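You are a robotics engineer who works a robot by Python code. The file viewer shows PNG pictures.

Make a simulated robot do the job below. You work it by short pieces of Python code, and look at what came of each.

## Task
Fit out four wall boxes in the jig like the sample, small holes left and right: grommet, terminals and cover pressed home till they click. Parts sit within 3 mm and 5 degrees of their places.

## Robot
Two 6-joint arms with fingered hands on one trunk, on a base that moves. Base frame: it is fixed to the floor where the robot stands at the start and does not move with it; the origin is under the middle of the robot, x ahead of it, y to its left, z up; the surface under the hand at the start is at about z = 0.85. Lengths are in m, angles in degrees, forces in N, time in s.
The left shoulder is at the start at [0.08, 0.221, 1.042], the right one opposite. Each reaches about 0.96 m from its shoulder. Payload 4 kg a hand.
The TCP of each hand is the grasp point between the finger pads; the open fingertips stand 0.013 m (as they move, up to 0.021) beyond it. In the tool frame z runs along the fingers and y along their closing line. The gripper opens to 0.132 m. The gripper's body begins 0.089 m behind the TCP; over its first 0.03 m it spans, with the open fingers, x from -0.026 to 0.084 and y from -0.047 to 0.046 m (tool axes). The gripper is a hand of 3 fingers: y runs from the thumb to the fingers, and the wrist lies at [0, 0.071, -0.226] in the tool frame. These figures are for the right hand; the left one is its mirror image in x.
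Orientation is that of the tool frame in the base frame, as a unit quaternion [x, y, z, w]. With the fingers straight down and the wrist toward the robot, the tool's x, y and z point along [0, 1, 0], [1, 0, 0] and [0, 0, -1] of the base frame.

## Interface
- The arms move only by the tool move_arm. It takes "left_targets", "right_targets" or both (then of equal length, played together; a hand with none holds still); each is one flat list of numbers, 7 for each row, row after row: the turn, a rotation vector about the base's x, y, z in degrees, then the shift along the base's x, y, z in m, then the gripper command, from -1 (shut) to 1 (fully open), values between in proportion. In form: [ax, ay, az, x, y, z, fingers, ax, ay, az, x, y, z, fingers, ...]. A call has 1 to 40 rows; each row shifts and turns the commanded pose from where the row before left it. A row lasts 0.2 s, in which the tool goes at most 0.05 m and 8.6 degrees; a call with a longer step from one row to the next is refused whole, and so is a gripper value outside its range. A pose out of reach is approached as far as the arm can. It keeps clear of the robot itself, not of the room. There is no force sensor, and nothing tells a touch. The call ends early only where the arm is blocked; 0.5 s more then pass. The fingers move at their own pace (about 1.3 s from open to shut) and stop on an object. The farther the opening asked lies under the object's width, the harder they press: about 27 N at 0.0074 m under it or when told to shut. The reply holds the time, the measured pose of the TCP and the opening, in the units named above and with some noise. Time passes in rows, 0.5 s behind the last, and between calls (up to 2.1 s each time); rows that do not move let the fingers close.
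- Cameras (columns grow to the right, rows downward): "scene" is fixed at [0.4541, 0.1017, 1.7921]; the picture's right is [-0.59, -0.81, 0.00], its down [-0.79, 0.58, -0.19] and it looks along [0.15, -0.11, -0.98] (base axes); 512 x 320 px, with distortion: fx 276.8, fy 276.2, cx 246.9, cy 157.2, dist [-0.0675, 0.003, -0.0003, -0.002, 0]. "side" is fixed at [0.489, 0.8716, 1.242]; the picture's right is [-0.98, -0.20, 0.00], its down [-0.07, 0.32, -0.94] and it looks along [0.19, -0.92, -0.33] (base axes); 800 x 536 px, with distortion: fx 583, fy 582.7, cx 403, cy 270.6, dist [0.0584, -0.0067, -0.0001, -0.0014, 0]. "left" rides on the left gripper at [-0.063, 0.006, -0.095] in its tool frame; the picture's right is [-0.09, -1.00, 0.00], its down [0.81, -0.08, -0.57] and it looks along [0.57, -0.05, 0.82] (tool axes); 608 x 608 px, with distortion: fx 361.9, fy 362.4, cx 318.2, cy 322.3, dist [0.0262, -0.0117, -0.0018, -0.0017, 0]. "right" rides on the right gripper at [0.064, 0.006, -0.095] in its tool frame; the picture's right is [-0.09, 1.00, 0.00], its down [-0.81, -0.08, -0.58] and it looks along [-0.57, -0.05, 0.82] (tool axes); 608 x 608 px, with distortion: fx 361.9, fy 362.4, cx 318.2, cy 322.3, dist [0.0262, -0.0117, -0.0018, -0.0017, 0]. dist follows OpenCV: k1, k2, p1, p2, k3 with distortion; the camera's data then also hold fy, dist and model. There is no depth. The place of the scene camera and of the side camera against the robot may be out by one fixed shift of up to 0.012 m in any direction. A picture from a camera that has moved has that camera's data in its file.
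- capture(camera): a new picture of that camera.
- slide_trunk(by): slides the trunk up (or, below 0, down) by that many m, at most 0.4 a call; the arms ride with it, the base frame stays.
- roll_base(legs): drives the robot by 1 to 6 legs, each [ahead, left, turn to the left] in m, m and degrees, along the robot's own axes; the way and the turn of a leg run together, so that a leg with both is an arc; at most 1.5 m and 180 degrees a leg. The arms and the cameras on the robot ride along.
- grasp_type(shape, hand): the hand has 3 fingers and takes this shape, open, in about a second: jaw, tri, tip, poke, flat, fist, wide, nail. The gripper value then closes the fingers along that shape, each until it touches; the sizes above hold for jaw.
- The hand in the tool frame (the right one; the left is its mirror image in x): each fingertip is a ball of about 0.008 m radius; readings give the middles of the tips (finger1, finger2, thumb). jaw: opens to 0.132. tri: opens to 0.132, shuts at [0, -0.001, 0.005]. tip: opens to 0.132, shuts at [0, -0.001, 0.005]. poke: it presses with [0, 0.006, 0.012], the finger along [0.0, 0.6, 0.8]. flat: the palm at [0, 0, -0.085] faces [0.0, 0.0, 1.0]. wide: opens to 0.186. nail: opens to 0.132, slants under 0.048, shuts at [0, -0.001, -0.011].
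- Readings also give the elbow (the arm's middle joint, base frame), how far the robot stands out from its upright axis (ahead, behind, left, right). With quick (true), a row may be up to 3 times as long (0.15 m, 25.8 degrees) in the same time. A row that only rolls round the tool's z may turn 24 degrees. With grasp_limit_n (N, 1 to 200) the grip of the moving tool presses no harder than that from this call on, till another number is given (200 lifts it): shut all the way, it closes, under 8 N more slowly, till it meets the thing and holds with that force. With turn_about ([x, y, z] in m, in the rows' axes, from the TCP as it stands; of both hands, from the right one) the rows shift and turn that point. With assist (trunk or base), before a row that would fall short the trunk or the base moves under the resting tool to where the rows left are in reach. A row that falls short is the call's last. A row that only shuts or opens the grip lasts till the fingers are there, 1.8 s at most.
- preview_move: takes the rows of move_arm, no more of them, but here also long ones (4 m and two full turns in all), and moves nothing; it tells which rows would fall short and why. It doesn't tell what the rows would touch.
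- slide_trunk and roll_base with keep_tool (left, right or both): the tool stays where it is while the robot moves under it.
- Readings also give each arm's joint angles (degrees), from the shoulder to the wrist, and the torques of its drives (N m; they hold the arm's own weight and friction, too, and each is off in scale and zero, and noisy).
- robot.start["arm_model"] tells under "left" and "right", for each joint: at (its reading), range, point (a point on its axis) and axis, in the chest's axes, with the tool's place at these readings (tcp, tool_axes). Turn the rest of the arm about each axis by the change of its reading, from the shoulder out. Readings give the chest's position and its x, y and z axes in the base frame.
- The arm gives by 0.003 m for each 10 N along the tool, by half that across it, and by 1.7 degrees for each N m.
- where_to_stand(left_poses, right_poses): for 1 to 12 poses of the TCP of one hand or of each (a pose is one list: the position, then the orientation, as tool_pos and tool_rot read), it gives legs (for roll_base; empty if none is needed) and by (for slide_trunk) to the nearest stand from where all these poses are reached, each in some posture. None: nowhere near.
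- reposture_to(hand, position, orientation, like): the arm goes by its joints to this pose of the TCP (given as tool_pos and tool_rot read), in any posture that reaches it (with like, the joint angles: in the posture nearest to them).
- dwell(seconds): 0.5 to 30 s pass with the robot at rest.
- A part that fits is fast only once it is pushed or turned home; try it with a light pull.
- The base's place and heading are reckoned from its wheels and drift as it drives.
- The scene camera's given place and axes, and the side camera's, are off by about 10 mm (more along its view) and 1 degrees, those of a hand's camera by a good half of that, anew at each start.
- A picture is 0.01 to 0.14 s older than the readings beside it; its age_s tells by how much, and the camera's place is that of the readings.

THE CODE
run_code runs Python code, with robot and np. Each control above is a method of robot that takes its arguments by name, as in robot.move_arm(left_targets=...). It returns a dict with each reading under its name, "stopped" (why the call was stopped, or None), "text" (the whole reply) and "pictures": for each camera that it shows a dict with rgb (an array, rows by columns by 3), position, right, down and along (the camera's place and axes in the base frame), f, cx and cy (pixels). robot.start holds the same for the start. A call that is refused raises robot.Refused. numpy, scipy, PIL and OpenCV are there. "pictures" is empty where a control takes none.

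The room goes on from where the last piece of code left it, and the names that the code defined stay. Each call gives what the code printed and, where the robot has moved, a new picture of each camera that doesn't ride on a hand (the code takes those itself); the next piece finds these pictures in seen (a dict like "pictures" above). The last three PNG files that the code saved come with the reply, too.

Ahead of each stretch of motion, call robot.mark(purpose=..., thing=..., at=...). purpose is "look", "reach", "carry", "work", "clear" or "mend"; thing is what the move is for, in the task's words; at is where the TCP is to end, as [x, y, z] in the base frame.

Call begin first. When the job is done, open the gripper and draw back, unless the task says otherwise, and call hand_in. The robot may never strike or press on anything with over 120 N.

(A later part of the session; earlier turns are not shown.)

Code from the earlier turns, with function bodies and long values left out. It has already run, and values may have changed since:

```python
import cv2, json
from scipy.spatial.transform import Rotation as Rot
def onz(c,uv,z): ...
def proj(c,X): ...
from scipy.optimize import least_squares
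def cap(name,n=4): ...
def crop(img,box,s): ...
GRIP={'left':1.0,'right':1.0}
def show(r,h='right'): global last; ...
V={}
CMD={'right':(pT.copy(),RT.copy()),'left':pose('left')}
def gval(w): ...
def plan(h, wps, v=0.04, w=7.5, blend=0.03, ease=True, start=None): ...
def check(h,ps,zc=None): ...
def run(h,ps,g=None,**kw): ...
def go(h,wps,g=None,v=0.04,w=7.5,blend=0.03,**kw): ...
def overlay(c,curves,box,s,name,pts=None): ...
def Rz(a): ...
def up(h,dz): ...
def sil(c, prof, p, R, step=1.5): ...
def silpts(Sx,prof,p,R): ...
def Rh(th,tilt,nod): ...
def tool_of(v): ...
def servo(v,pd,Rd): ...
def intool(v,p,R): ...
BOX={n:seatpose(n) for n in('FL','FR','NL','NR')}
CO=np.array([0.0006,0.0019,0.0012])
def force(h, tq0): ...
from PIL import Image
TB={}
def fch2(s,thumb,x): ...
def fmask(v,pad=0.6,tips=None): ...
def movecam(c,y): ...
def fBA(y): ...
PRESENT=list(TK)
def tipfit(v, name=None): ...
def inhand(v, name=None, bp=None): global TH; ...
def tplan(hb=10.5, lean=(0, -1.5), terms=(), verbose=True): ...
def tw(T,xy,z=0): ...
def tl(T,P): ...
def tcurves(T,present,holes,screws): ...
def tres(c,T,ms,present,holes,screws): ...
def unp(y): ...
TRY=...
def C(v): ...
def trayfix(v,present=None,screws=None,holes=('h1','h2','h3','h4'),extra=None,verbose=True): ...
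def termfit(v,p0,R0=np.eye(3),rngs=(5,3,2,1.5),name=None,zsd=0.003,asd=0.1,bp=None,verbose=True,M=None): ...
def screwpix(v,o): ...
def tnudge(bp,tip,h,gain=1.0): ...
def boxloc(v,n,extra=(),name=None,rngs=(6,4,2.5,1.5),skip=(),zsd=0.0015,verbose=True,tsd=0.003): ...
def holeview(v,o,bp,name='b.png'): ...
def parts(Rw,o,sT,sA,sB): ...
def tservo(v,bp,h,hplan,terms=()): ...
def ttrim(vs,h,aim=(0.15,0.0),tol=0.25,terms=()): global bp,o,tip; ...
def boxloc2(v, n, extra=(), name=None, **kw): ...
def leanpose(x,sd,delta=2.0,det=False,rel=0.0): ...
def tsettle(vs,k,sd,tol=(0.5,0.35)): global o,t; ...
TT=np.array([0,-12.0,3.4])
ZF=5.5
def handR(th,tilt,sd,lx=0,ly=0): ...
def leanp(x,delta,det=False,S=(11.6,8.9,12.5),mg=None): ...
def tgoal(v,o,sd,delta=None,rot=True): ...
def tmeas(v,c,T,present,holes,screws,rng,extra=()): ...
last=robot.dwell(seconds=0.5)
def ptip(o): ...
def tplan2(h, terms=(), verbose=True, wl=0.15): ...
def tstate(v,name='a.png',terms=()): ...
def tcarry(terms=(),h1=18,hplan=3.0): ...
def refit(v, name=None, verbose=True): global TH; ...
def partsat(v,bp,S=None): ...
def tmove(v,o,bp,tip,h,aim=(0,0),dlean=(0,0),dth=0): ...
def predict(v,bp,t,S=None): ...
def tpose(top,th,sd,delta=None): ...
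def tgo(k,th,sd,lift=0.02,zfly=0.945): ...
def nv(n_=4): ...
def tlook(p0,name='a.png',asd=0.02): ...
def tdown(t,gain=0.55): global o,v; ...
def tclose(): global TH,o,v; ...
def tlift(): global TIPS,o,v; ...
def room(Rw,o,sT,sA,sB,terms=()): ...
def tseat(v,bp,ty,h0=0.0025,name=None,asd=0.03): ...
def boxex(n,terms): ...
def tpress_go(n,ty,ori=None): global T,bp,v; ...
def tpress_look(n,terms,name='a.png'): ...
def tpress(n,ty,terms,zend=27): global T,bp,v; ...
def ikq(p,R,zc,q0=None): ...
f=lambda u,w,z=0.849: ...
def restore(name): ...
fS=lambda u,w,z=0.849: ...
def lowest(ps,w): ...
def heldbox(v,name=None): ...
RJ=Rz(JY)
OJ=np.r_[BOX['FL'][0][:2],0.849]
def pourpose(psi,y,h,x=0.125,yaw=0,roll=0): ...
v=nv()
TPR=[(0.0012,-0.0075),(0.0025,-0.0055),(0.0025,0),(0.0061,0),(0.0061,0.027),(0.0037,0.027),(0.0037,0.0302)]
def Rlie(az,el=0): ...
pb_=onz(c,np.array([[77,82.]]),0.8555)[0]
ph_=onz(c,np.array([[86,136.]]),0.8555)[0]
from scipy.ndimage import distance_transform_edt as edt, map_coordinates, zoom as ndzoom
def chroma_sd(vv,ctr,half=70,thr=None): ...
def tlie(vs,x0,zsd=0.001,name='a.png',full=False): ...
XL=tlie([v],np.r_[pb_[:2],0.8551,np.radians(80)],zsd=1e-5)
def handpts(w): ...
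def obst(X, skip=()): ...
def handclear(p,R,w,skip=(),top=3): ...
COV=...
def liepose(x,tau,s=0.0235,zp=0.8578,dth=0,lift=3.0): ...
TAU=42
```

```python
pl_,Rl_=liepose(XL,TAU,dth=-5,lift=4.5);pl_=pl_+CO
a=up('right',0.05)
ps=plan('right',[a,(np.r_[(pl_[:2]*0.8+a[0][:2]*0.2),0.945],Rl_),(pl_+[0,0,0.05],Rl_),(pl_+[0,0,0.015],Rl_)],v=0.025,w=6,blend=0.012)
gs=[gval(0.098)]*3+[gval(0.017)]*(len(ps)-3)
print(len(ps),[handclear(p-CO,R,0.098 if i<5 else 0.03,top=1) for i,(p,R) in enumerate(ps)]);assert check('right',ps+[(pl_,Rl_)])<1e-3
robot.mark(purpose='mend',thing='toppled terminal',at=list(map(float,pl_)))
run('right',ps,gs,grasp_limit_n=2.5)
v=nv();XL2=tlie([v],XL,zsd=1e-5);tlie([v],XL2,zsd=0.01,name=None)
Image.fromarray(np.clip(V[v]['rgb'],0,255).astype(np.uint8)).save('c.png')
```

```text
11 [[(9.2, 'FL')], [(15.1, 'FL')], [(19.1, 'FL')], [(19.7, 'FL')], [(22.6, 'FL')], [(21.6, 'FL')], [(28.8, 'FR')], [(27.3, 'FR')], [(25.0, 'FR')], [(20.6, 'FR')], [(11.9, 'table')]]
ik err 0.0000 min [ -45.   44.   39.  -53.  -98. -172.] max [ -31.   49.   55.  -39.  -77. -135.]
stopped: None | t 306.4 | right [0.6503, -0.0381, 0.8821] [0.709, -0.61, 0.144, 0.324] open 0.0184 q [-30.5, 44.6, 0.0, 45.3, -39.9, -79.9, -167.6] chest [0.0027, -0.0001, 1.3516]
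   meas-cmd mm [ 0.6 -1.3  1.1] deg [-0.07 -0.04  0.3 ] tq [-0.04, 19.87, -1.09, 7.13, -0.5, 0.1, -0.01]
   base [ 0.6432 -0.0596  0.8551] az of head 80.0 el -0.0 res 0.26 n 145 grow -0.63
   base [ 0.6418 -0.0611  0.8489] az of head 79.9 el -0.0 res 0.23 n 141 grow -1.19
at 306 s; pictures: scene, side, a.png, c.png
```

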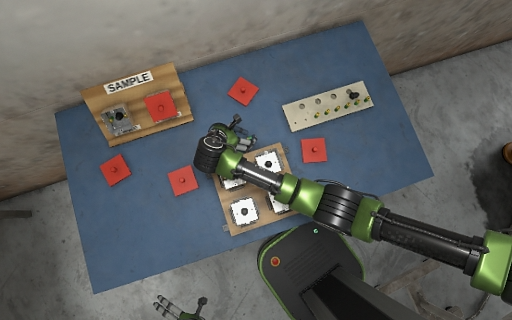

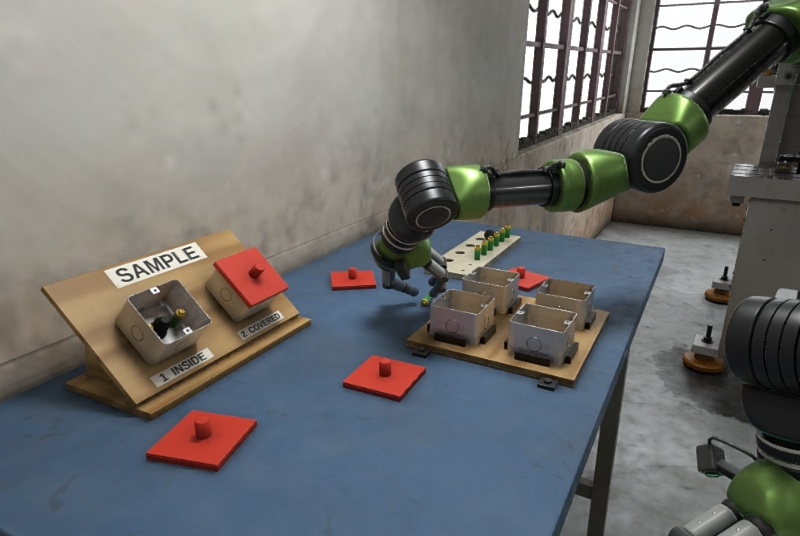

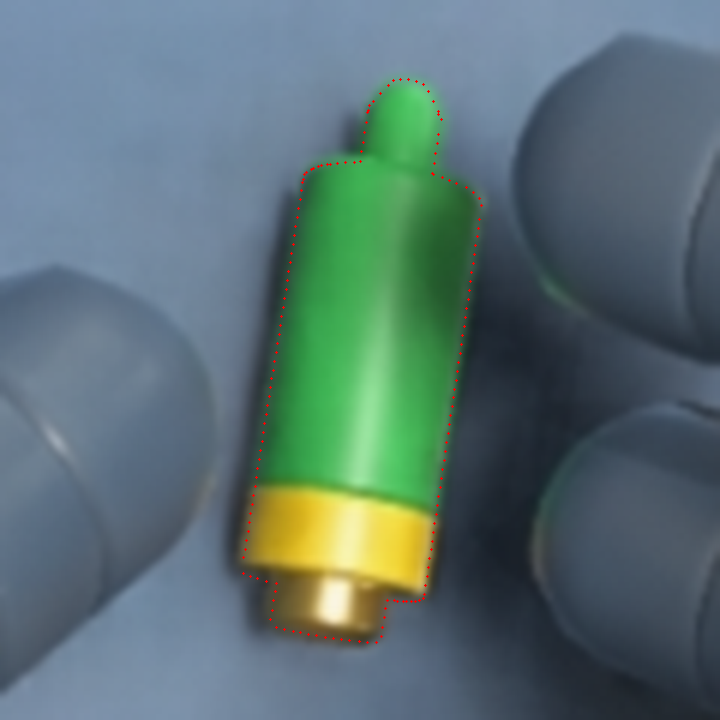

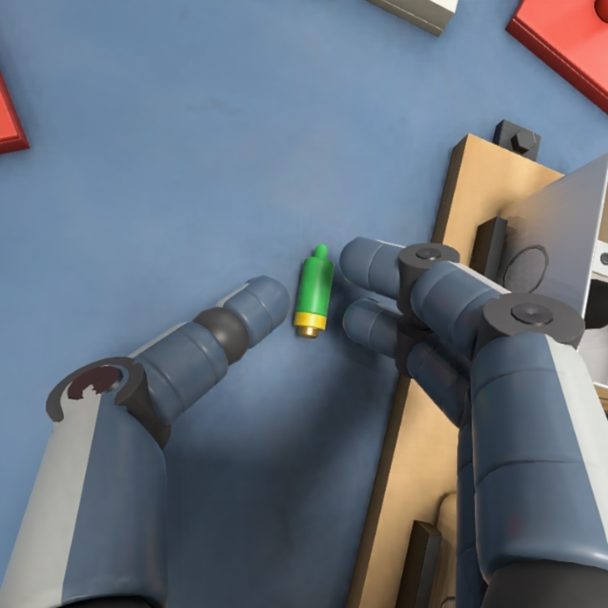

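```python
pd,Rd=liepose(XL2,TAU,s=0.0228,dth=-5,lift=4.5);t=servo(v,pd,Rd);print((t[0]-CMD['right'][0])*1000);assert check('right',[t])<1e-3
tq0=np.array(last['right_joint torques'])
run('right',[(t[0]+[0,0,z],t[1]) for z in (0.009,0.004,0.001,-0.0003)],gval(0.017));print(force('right',tq0))
v=nv();XL3=tlie([v],XL2,zsd=1e-5);f=tipfit(v);tp,tR=tool_of(v)
def tips_vs(x,v,f):
    tp,tR=tool_of(v);ax=Rlie(x[3])[:,2];la=np.cross([0,0,1],ax)
    for nm,q in zip('ABT',((12,f[0,0],4.5),(-12,f[1,0],5.5),(0,f[2,0],3.7))):
        d=(tp+tR@np.array(q)/1000-x[:3])*1000;print('   ',nm,'along %.1f lateral %.1f above axis %.1f'%(d@ax,d@la,d[2]))
tips_vs(XL3,v,f)
```

```text
[ -0.8998   0.0351 -15.3804]
ik err 0.0000 min [ -31.   46.   40.  -40.  -77. -165.] max [ -31.   46.   40.  -40.  -77. -165.]
stopped: None | t 307.5 | right [0.653, -0.0393, 0.8689] [0.708, -0.612, 0.146, 0.321] open 0.018 q [-30.5, 45.3, 0.0, 41.6, -40.5, -77.4, -165.5] chest [0.002, 0.0001, 1.352]
   meas-cmd mm [ 4.2 -2.5  3.5] deg [-0.03 -0.65  0.13] tq [-0.32, 16.02, -1.51, 3.95, 0.57, 0.02, 0.27]
[1.6716 0.0245 6.2478]
   base [ 0.643  -0.0606  0.8551] az of head 79.9 el -0.0 res 0.20 n 123 grow -0.61
   tips A,B,T (y,z) [[16.35, 4.05], [16.34, 5.64], [-16.86, 3.61]] read [ 16.1  16.5 -16.9]
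    A along 6.7 lateral 6.8 above axis 20.6
    B along 23.4 lateral 15.1 above axis 5.5
    T along 23.0 lateral -20.2 above axis 4.8
at 307 s; pictures: scene, side, a.png
```

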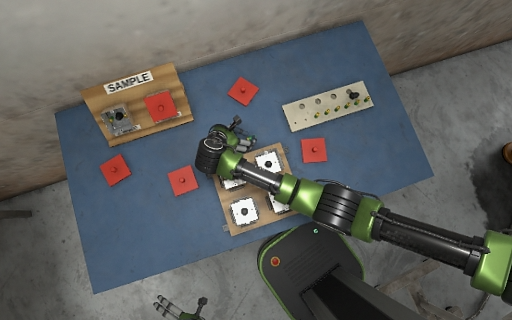

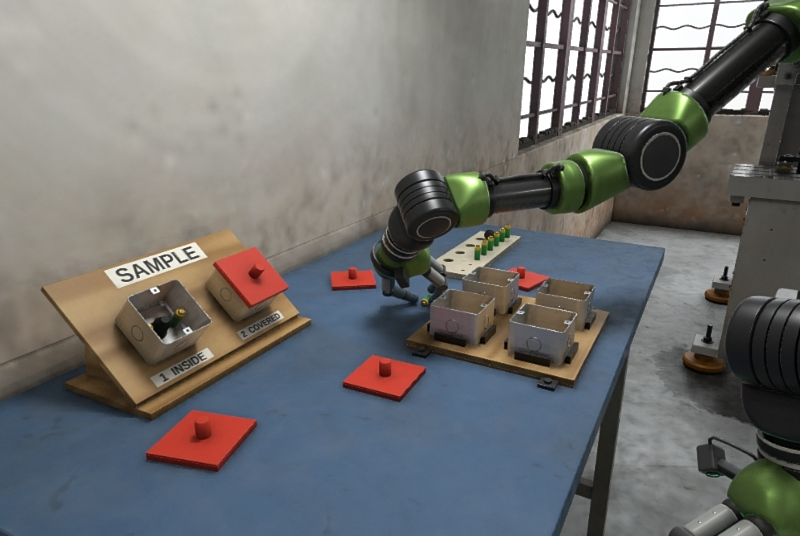

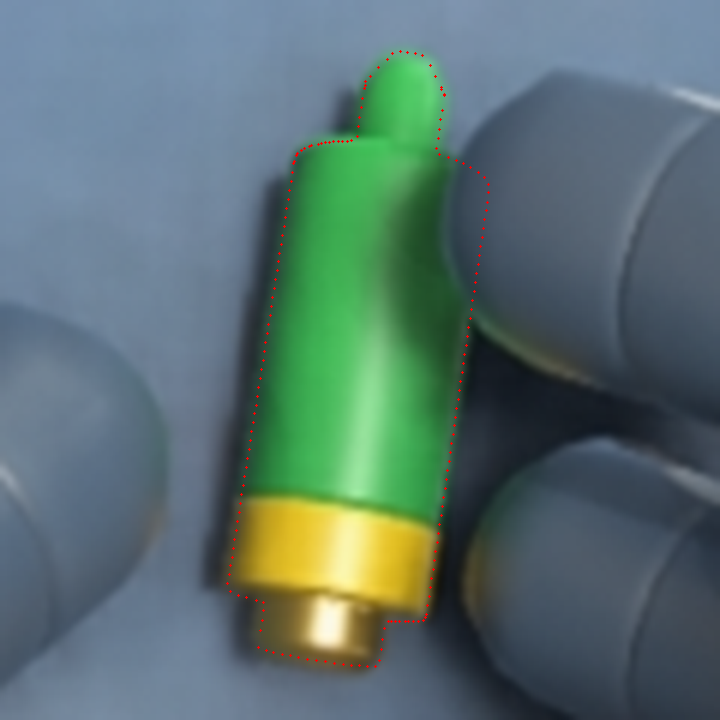

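```python
run('right',[up('right',0.0022)]*2)
v=nv();XL3=tlie([v],XL3,zsd=1e-5,name=None);f=tipfit(v);tips_vs(XL3,v,f);print(force('right',tq0))
run('right',[CMD['right']]*3,gval(0.0063),grasp_limit_n=2.5)
v=nv();XL4=tlie([v],XL3,zsd=1e-5);f=tipfit(v);tips_vs(XL4,v,f)
```

```text
stopped: None | t 308.4 | right [0.6513, -0.0391, 0.8677] [0.709, -0.61, 0.145, 0.323] open 0.017 q [-30.5, 45.2, 0.0, 42.0, -40.4, -77.7, -165.7] chest [0.0022, 0.0001, 1.3519]
   meas-cmd mm [ 2.5 -2.3  0.1] deg [-0.12 -0.34  0.29] tq [-0.71, 18.22, -1.12, 5.62, 0.11, 0.07, 0.1]
   base [ 0.6438 -0.06    0.8551] az of head 79.6 el -0.0 res 0.22 n 127 grow -0.65
   tips A,B,T (y,z) [[16.36, 3.99], [16.33, 5.62], [-17.44, 4.19]] read [ 16.1  16.5 -16.9]
    A along 6.9 lateral 7.4 above axis 21.3
    B along 23.6 lateral 15.7 above axis 6.1
    T along 23.4 lateral -20.1 above axis 5.2
[ 1.1629 -0.7742  2.7754]
stopped: None | t 309.9 | right [0.6511, -0.0389, 0.8679] [0.709, -0.61, 0.145, 0.324] open 0.0064 q [-30.5, 45.1, 0.0, 42.0, -40.2, -77.7, -165.8] chest [0.0026, 0.0013, 1.3527]
   meas-cmd mm [ 2.3 -2.1  0.3] deg [-0.2  -0.27  0.27] tq [-0.36, 19.71, -1.33, 6.88, -0.6, 0.07, -0.1]
   base [ 0.6426 -0.0598  0.8551] az of head 76.7 el -0.0 res 0.22 n 56 grow -0.17
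   tips A,B,T (y,z) [[9.99, 3.72], [11.87, 5.77], [-10.41, 3.92]] read [  9.9  12.1 -10. ]
    A along 8.3 lateral 1.2 above axis 18.5
    B along 24.0 lateral 12.2 above axis 4.0
    T along 22.6 lateral -13.0 above axis 6.2
at 310 s; pictures: scene, side, a.png
```

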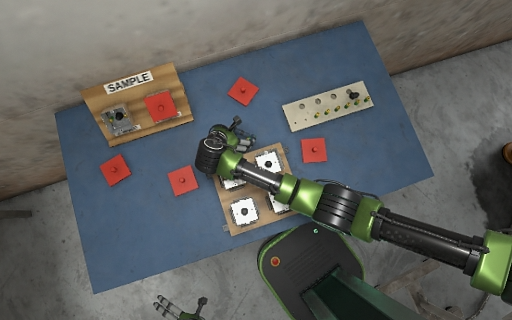

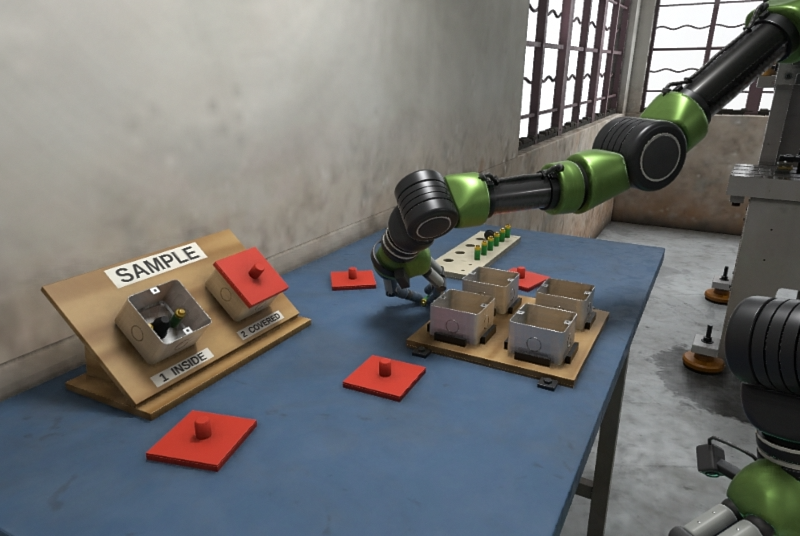

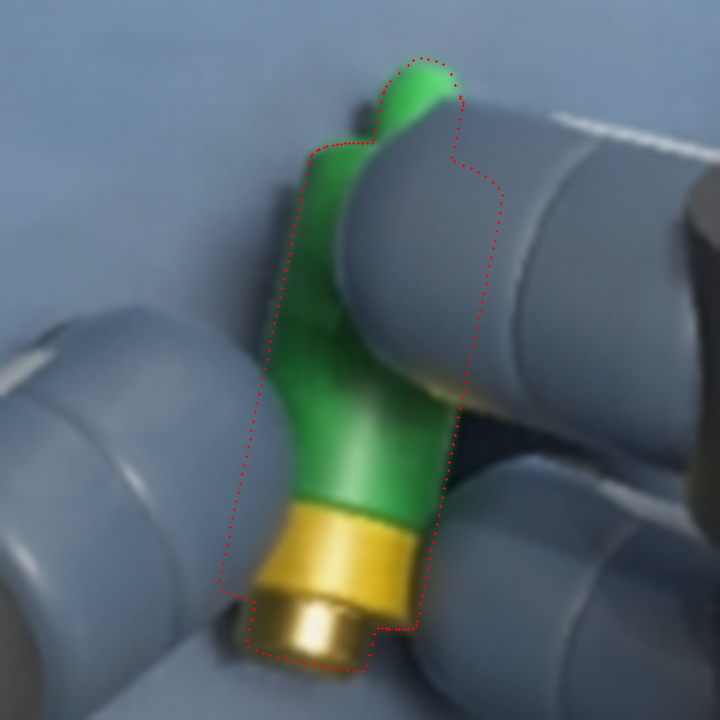

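```python
run('right',[up('right',-0.002),up('right',-0.004),up('right',-0.004)]);print(force('right',tq0))
v=nv();XL4=tlie([v],XL4,zsd=1e-5,name='b.png');f=tipfit(v);tips_vs(XL4,v,f);TL=intool(v,XL4[:3],Rlie(XL4[3]))
run('right',[up('right',0.003),up('right',0.006),up('right',0.009)])
v=nv();f=tipfit(v);crop(V[v]['rgb'],(255,230,385,360),6).save('a.png');crop(cap('side',6)['rgb'],(395,270,455,320),14).save('c.png')
```

```text
stopped: None | t 310.8 | right [0.6521, -0.0378, 0.8671] [0.709, -0.61, 0.143, 0.323] open 0.0058 q [-30.4, 45.5, 0.0, 41.0, -40.3, -77.2, -165.5] chest [0.002, 0.0018, 1.3523]
   meas-cmd mm [ 3.3 -1.   3.5] deg [ 0.02 -0.17  0.22] tq [-0.09, 16.26, -1.7, 4.08, 0.55, 0.53, 0.4]
[-0.386  -0.2421  7.4166]
   base [ 0.642  -0.0601  0.8551] az of head 76.9 el -0.0 res 0.22 n 50 grow -0.06
   tips A,B,T (y,z) [[9.64, 3.99], [12.41, 5.43], [-10.12, 4.01]] read [  9.9  12.1 -10. ]
    A along 8.1 lateral 0.6 above axis 17.4
    B along 23.7 lateral 12.4 above axis 3.1
    T along 22.3 lateral -13.1 above axis 5.2
stopped: None | t 311.9 | right [0.6524, -0.0384, 0.8717] [0.708, -0.61, 0.144, 0.324] open 0.0062 q [-30.4, 44.8, 0.0, 43.2, -40.1, -78.4, -166.5] chest [0.0036, 0.0012, 1.3512]
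   meas-cmd mm [ 3.6 -1.6 -0.9] deg [-0.17 -0.2   0.17] tq [0.3, 20.82, -1.27, 6.16, -0.66, 0.01, -0.05]
   tips A,B,T (y,z) [[10.32, 3.3], [12.01, 5.91], [-10.67, 4.1]] read [  9.9  12.1 -11. ]
at 312 s; pictures: scene, side, b.png, a.png, c.png
```

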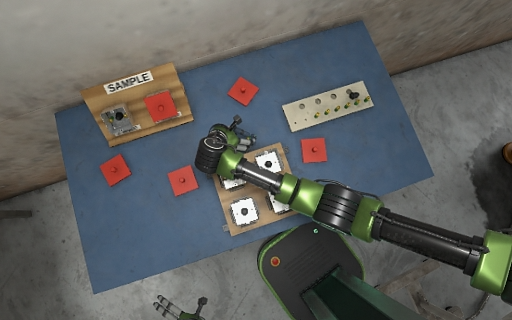

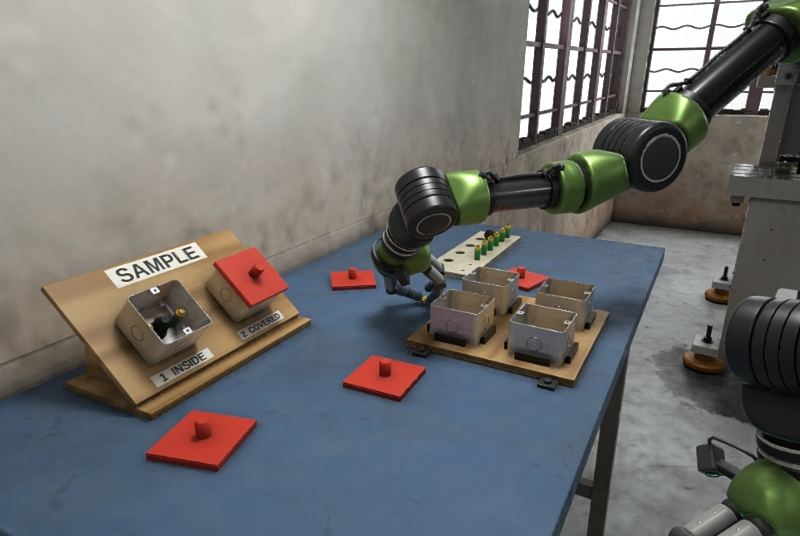

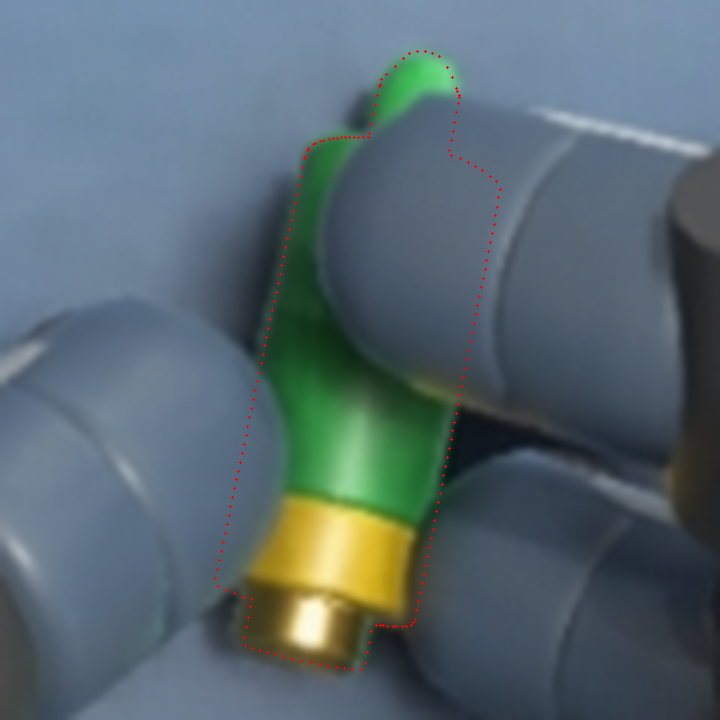

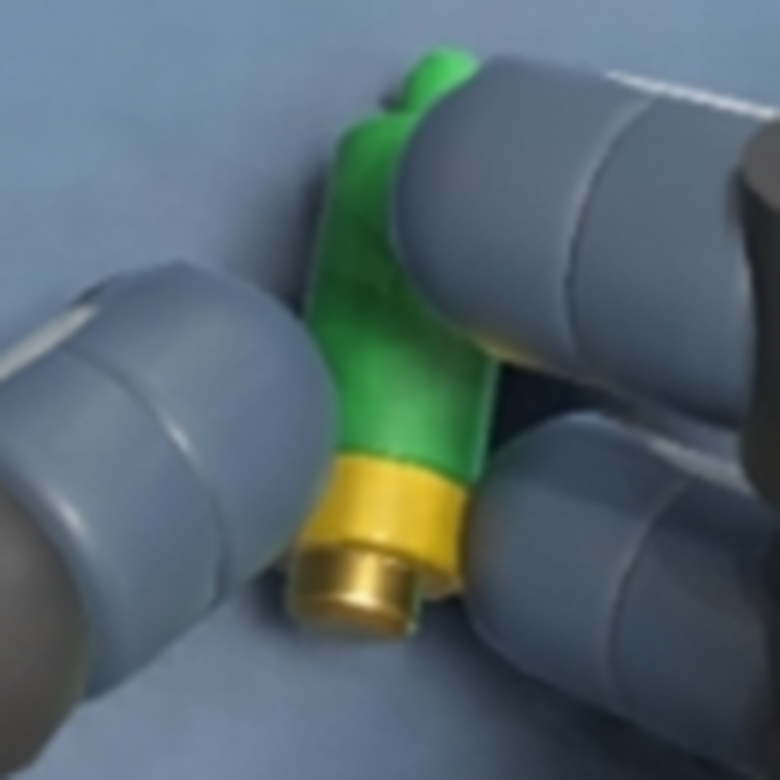

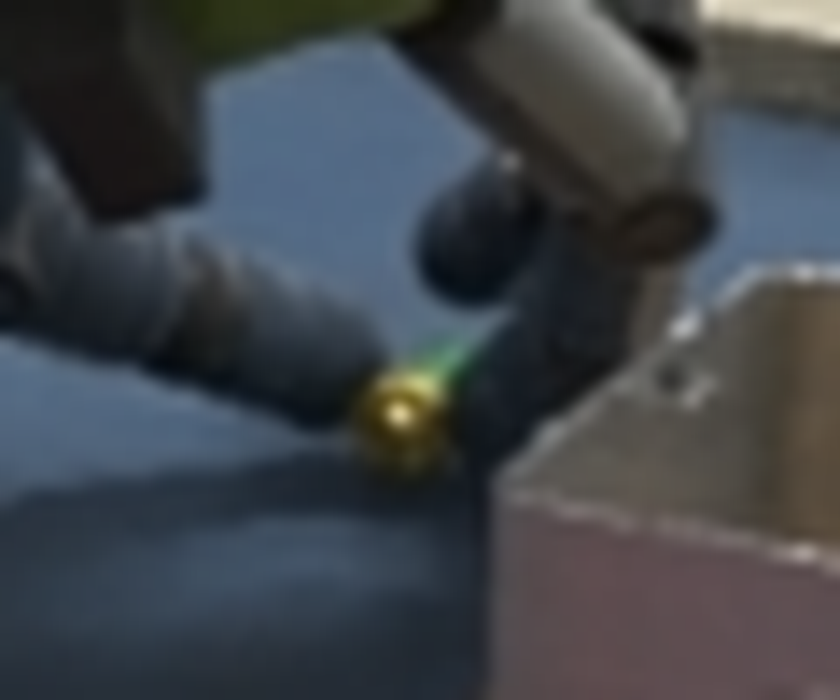

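```python
ax=Rlie(XL4[3])[:,2];la=np.cross([0,0,1],ax);Pp=np.array([-6.0,0.5,4.6])/1000
p0,R0_=CMD['right'];pp0=p0+R0_@Pp;ps=[]
for s in np.linspace(0,1,11)[1:]:
    s=s*s*(3-2*s);ph=np.radians(14+s*70);pp=pp0+ax*0.030*(np.cos(ph)-np.cos(np.radians(14)))+[0,0,0.030*(np.sin(ph)-np.sin(np.radians(14)))+0.003*s]
    R_=Rz(-14*s)@Rot.from_rotvec(-la*np.radians(52*s)).as_matrix()@R0_;ps.append((pp-R_@Pp,R_))
print([handclear(p-CO,R,0.008,top=1) for p,R in ps[::3]],(ps[-1][1]).round(2));assert check('right',ps)<1e-3
run('right',ps)
v=nv();f=tipfit(v);crop(V[v]['rgb'],(255,230,385,360),6).save('a.png');crop(cap('side',6)['rgb'],(400,255,470,315),12).save('c.png')
```

```text
[[(7.6, 'table')], [(18.9, 'table')], [(27.1, 'FR')], [(26.4, 'FR')]] [[-0.07 -1.    0.04]
 [-0.98  0.08  0.19]
 [-0.19 -0.03 -0.98]]
ik err 0.0000 min [ -30.   20.   44.  -39.  -81. -167.] max [ -14.   44.   93.   -4.  -71. -158.]
stopped: None | t 314.3 | right [0.6411, -0.0695, 0.8962] [-0.678, 0.729, 0.054, 0.077] open 0.0058 q [-13.4, 20.2, 0.0, 93.6, -4.1, -71.2, -158.6] chest [0.0017, 0.0001, 1.3516]
   meas-cmd mm [ 1.  -2.4  1.6] deg [-0.14  0.13  0.15] tq [-0.27, 14.56, -1.27, 6.76, 0.04, 0.74, 0.06]
   tips A,B,T (y,z) [[11.27, 5.01], [10.83, 5.74], [-12.73, 4.39]] read [ 10.6  10.8 -12.1]
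at 314 s; pictures: scene, side, a.png, c.png
```

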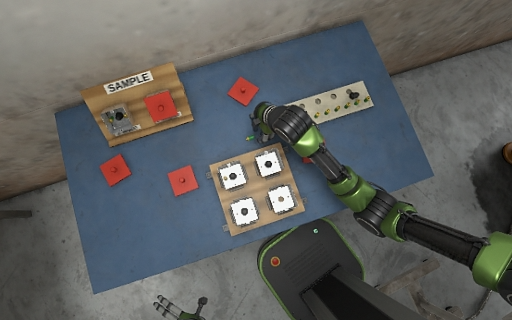

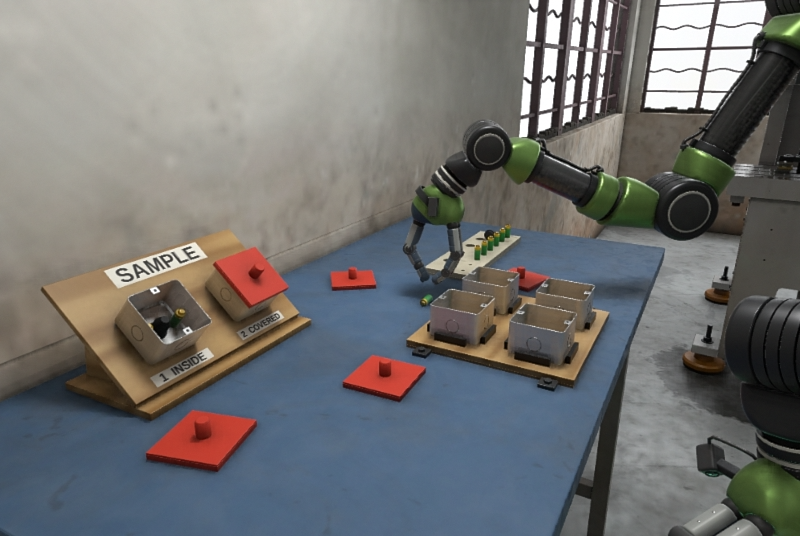

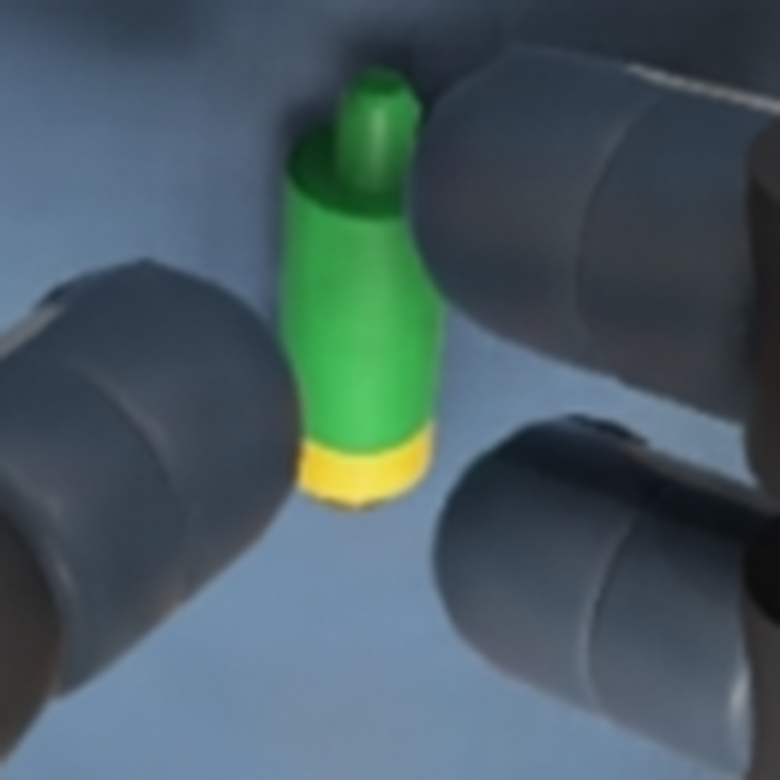

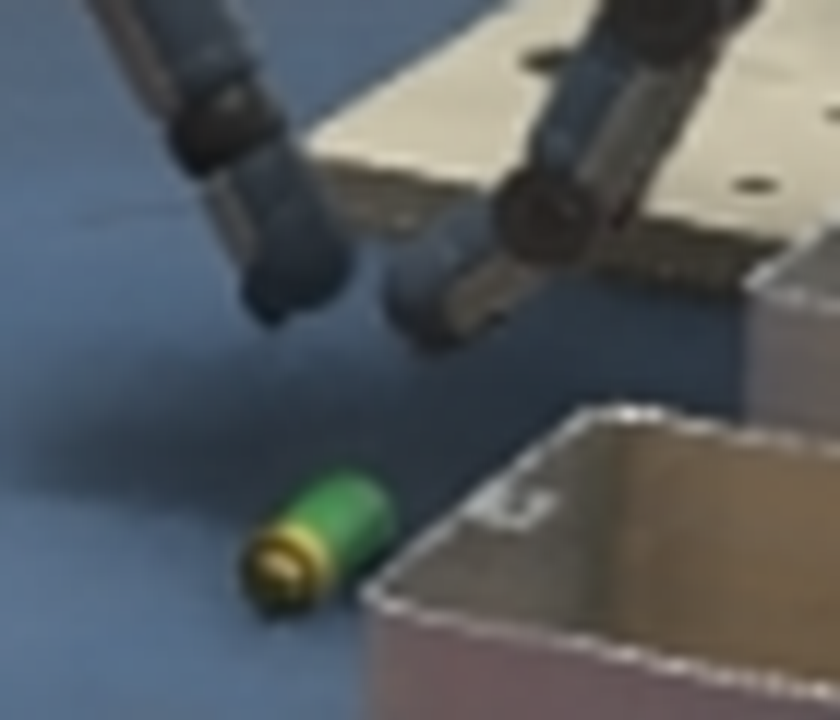

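```python
c=C(v);pb_=onz(c,np.array([[255+360/6,230+175/6]]),0.8551)[0]
XL=tlie([v],np.r_[pb_[:2],0.8551,np.radians(80)],zsd=1e-5,name='a.png')
ax=Rlie(XL[3])[:,2];ctr=XL[:3]+ax*0.0135;Rn=Rh(np.degrees(XL[3])-90,0,0);print(ctr,ikq(ctr,Rn,1.352))
robot.mark(purpose='mend',thing='toppled terminal',at=list(map(float,ctr+CO)))
hov=(np.r_[ctr[:2],0.940]+CO,Rn);print(handclear(hov[0],Rn,0.132))
go('right',[hov],v=0.02)
r=robot.grasp_type(shape='nail',hand='right');show(r);GRIP['right']=1.0
run('right',[CMD['right']],gval(0.023),grasp_limit_n=5);print(last['right_fingertips'])
v=nv();XL=tlie([v],XL,zsd=1e-5,name=None);Image.fromarray(np.clip(V[v]['rgb'],0,255).astype(np.uint8)).save('b.png');crop(cap('side',6)['rgb'],(390,205,470,275),11).save('c.png')
```

```text
base [ 0.6434 -0.0604  0.8551] az of head 76.0 el 0.0 res 0.17 n 65 grow -0.54
[ 0.6466 -0.0473  0.8551] ok [-21, 25, 80, -23, -72, -144] el 1.03
[(16.5, 'FR'), (48.1, 'FL'), (66.3, 'jig')]
ik err 0.0000 min [ -21.   22.   89.  -22.  -84. -156.] max [ -15.   29.   93.   -8.  -73. -149.]
stopped: None | t 315.6 | right [0.6487, -0.0479, 0.9421] [-0.617, 0.787, -0.002, 0.001] open 0.0058 q [-20.9, 28.5, 0.0, 89.7, -21.9, -83.8, -149.8] chest [0.0029, -0.0003, 1.3509]
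   meas-cmd mm [ 1.5 -2.5  0.9] deg [-0.11 -0.23  0.15] tq [-0.37, 16.81, -1.37, 6.52, -0.38, 0.41, -0.03]
stopped: None | t 316.5 | right [0.6486, -0.0479, 0.942] [-0.617, 0.787, -0.003, 0.0] open 0.1313 q [-20.9, 28.5, 0.0, 89.7, -21.9, -83.8, -149.8] chest [0.0029, -0.0005, 1.3509]
stopped: None | t 318.9 | right [0.6486, -0.0479, 0.9419] [-0.617, 0.787, -0.003, 0.0] open 0.0242 q [-20.9, 28.5, 0.0, 89.7, -21.9, -83.8, -149.8] chest [0.0029, -0.0005, 1.3509]
   meas-cmd mm [ 1.4 -2.5  0.7] deg [-0.27 -0.21  0.15] tq [0.57, 16.39, -1.23, 6.31, -0.22, 0.49, -0.03]
[[0.0121, 0.0203, -0.0105], [-0.0117, 0.0201, -0.0114], [0.0004, -0.0197, -0.012]]
   base [ 0.6427 -0.0609  0.8551] az of head 76.3 el 0.0 res 0.16 n 117 grow -0.71
at 319 s; pictures: scene, side, a.png, b.png, c.png
```

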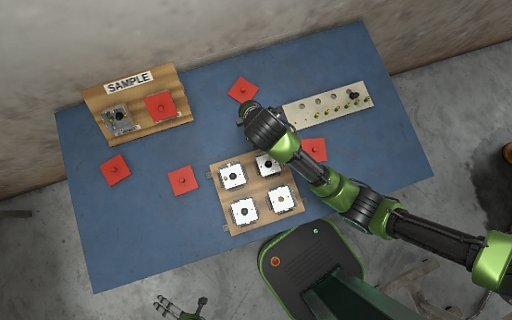

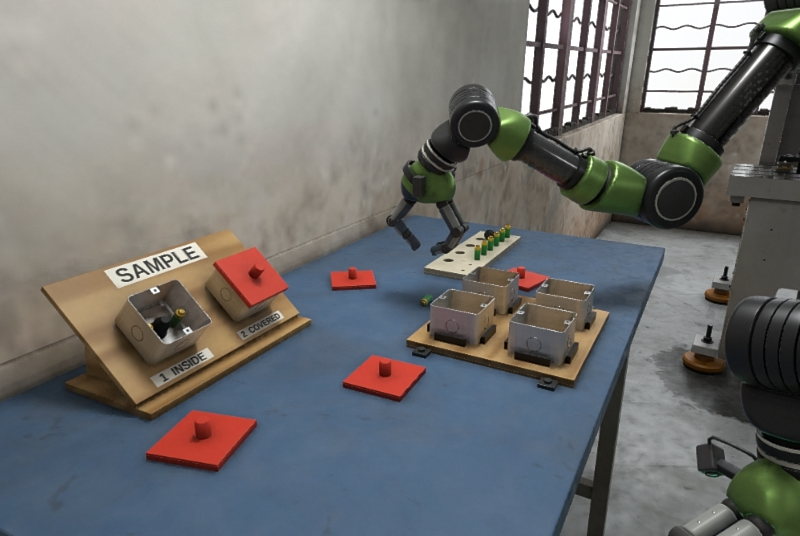

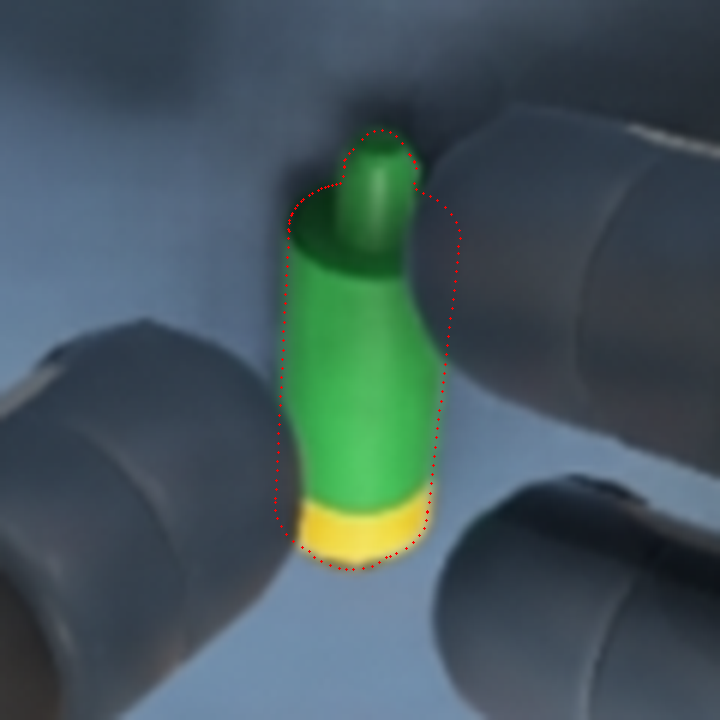

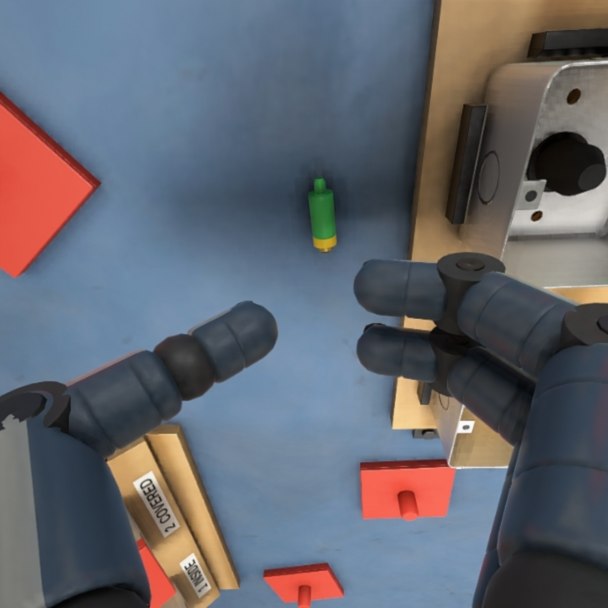

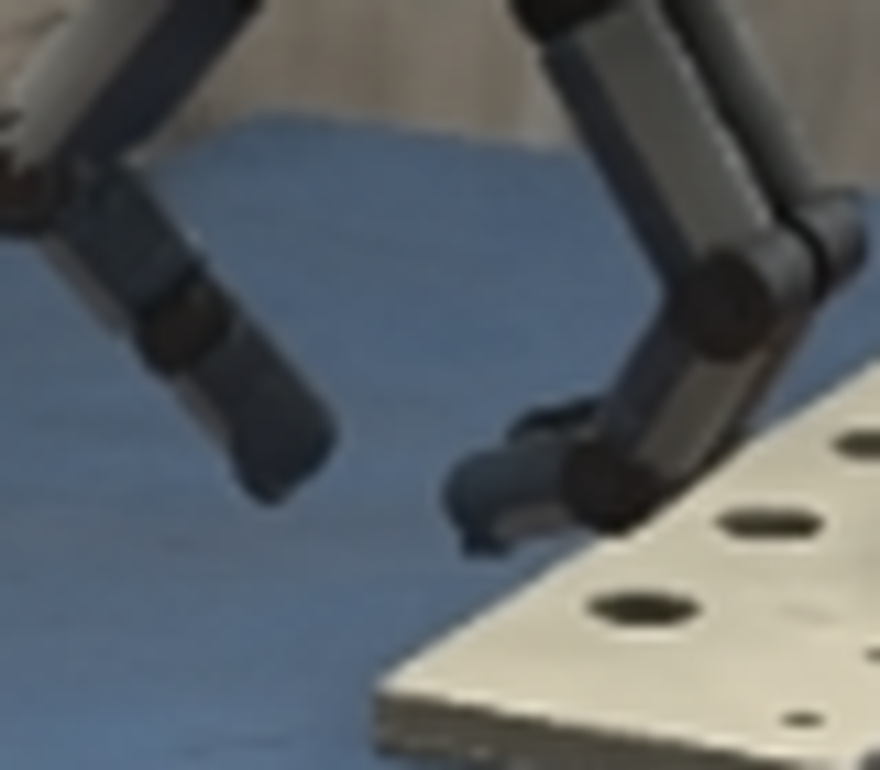

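```python
ax=Rlie(XL[3])[:,2];la=np.cross([0,0,1],ax);ctr=XL[:3]+ax*0.0135-la*0.0030
pd=np.r_[ctr[:2],0.8485];t=servo(v,pd,Rh(np.degrees(XL[3])-90,0,0));print((t[0]-CMD['right'][0])*1000)
go('right',[(t[0]+[0,0,0.010],t[1])],gval(0.0195),v=0.022)
v=nv();XL=tlie([v],XL,zsd=1e-5);tp,tR=tool_of(v);print('terminal centre in tool',tR.T@(XL[:3]+ax*0.0135-tp)*1000,last['right_fingertips'])
Image.fromarray(np.clip(V[v]['rgb'],0,255).astype(np.uint8)).save('b.png');crop(cap('side',6)['rgb'],(395,250,475,320),11).save('c.png')
```

```text
[  1.3866   0.761  -92.1174]
ik err 0.0000 min [ -21.   26.   80.  -22.  -82. -149.] max [ -21.   28.   88.  -22.  -73. -145.]
stopped: None | t 320.5 | right [0.6501, -0.0473, 0.8607] [-0.617, 0.787, 0.001, -0.001] open 0.0196 q [-20.6, 25.6, 0.0, 80.5, -22.3, -72.8, -145.3] chest [0.0029, -0.0004, 1.3509]
   meas-cmd mm [ 1.5 -2.6  1.6] deg [-0.24 -0.09  0.  ] tq [0.23, 15.3, -1.6, 6.91, -0.28, 0.51, 0.03]
   base [ 0.6419 -0.0623  0.8551] az of head 76.7 el 0.0 res 0.17 n 129 grow 0.46
terminal centre in tool [0.4116 3.887  4.6036] [[0.0124, 0.0166, -0.0105], [-0.0123, 0.0178, -0.01], [0.0002, -0.019, -0.0116]]
at 320 s; pictures: scene, side, a.png, b.png, c.png
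```

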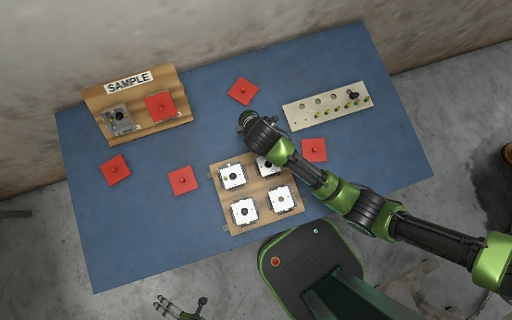

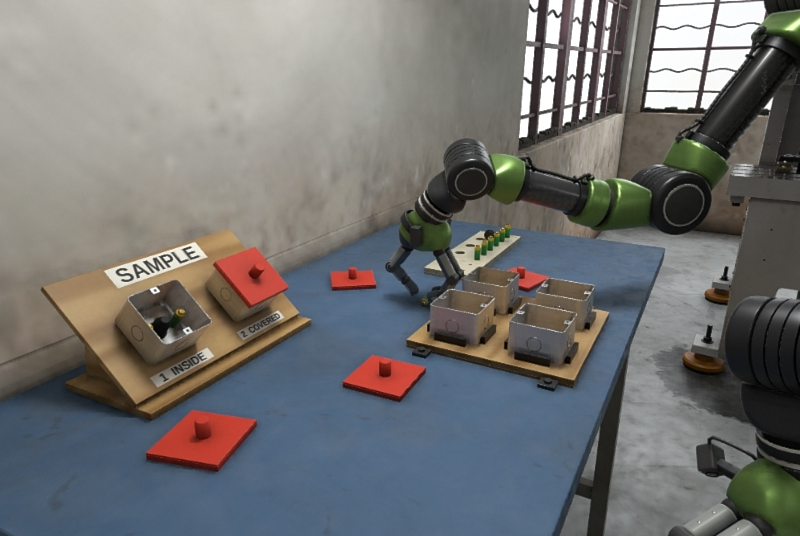

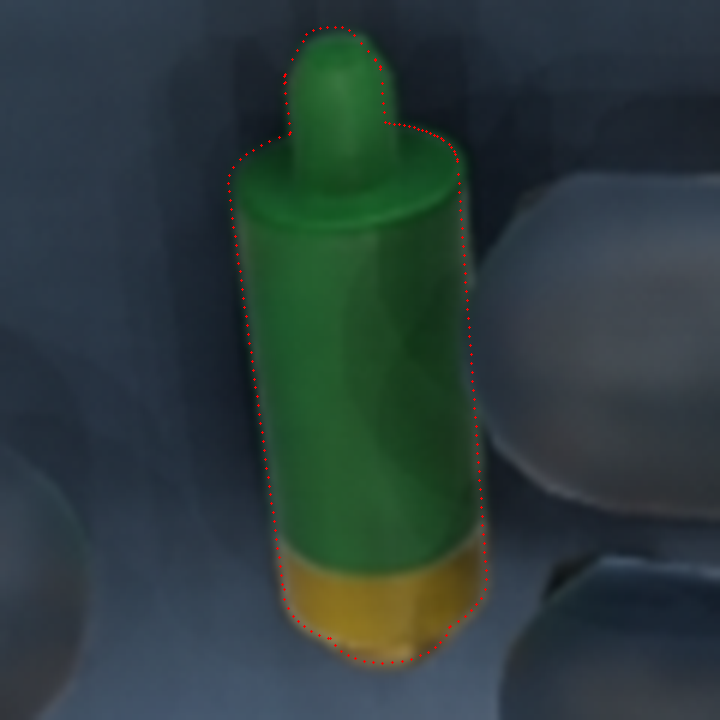

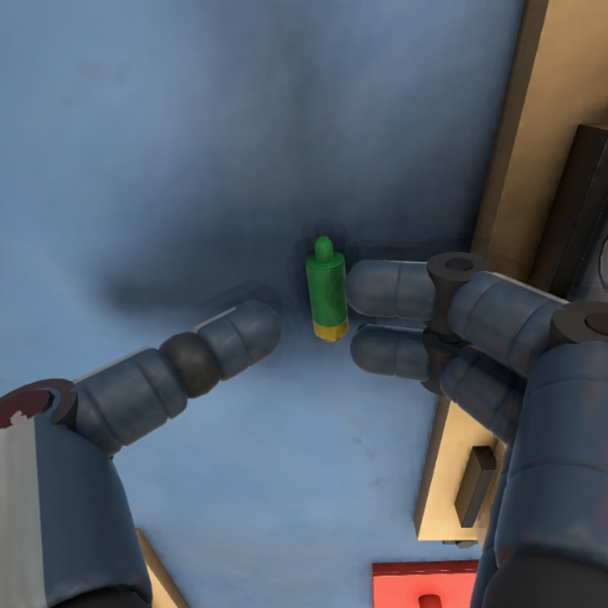

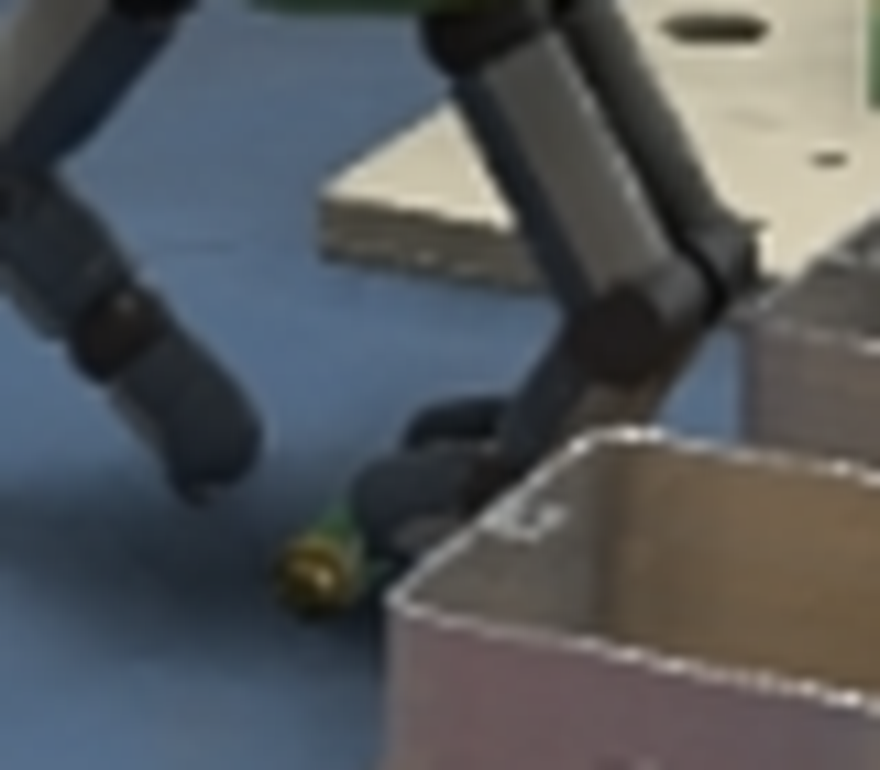

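```python
tq0=np.array(last['right_joint torques'])
run('right',[up('right',-z) for z in (0.005,0.009,0.0115,0.012)]);print(force('right',tq0))
run('right',[CMD['right']],-1,grasp_limit_n=5);print(last['right_fingertips'],force('right',tq0))
v=nv();crop(V[v]['rgb'],(240,240,400,400),5).save('a.png')
run('right',[up('right',z) for z in (0.004,0.012,0.020,0.028)]);print(last['right_fingertips'])
v=nv();crop(V[v]['rgb'],(240,240,400,400),5).save('b.png');crop(cap('side',6)['rgb'],(395,250,475,320),11).save('c.png')
```

```text
stopped: None | t 322.1 | right [0.6505, -0.0463, 0.8478] [-0.617, 0.787, 0.001, -0.001] open 0.0197 q [-20.7, 25.2, 0.0, 78.9, -22.6, -71.0, -144.4] chest [0.0027, -0.0005, 1.351]
   meas-cmd mm [ 1.9 -1.6  0.7] deg [-0.24 -0.09  0.  ] tq [-0.54, 14.99, -1.06, 6.96, -0.23, 0.33, 0.04]
[ 1.6163 -0.7198 -0.6042]
stopped: None | t 323.3 | right [0.6502, -0.0477, 0.8472] [-0.617, 0.787, 0.001, -0.001] open 0.0093 q [-20.8, 25.2, 0.0, 78.9, -22.6, -71.0, -144.4] chest [0.0027, -0.0005, 1.3509]
   meas-cmd mm [ 1.6 -3.   0.1] deg [-0.24 -0.09  0.  ] tq [-0.47, 15.75, -1.26, 6.39, -0.19, 0.32, -0.08]
[[0.0124, 0.0122, -0.0114], [-0.0119, 0.0113, -0.0114], [-0.0005, -0.0124, -0.0122]] [-0.4083 -1.1926  0.4888]
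stopped: None | t 324.6 | right [0.6496, -0.0475, 0.8751] [-0.617, 0.787, 0.001, -0.001] open 0.0093 q [-20.8, 25.8, 0.0, 82.3, -22.1, -74.7, -146.0] chest [0.0028, -0.0005, 1.3509]
   meas-cmd mm [ 1.  -2.8  0. ] deg [-0.24 -0.09  0.  ] tq [-0.27, 16.82, -1.63, 7.15, -0.17, 0.38, -0.07]
[[0.0124, 0.0122, -0.0114], [-0.0119, 0.0113, -0.0114], [-0.0005, -0.0124, -0.0122]]
at 325 s; pictures: scene, side, a.png, b.png, c.png
```

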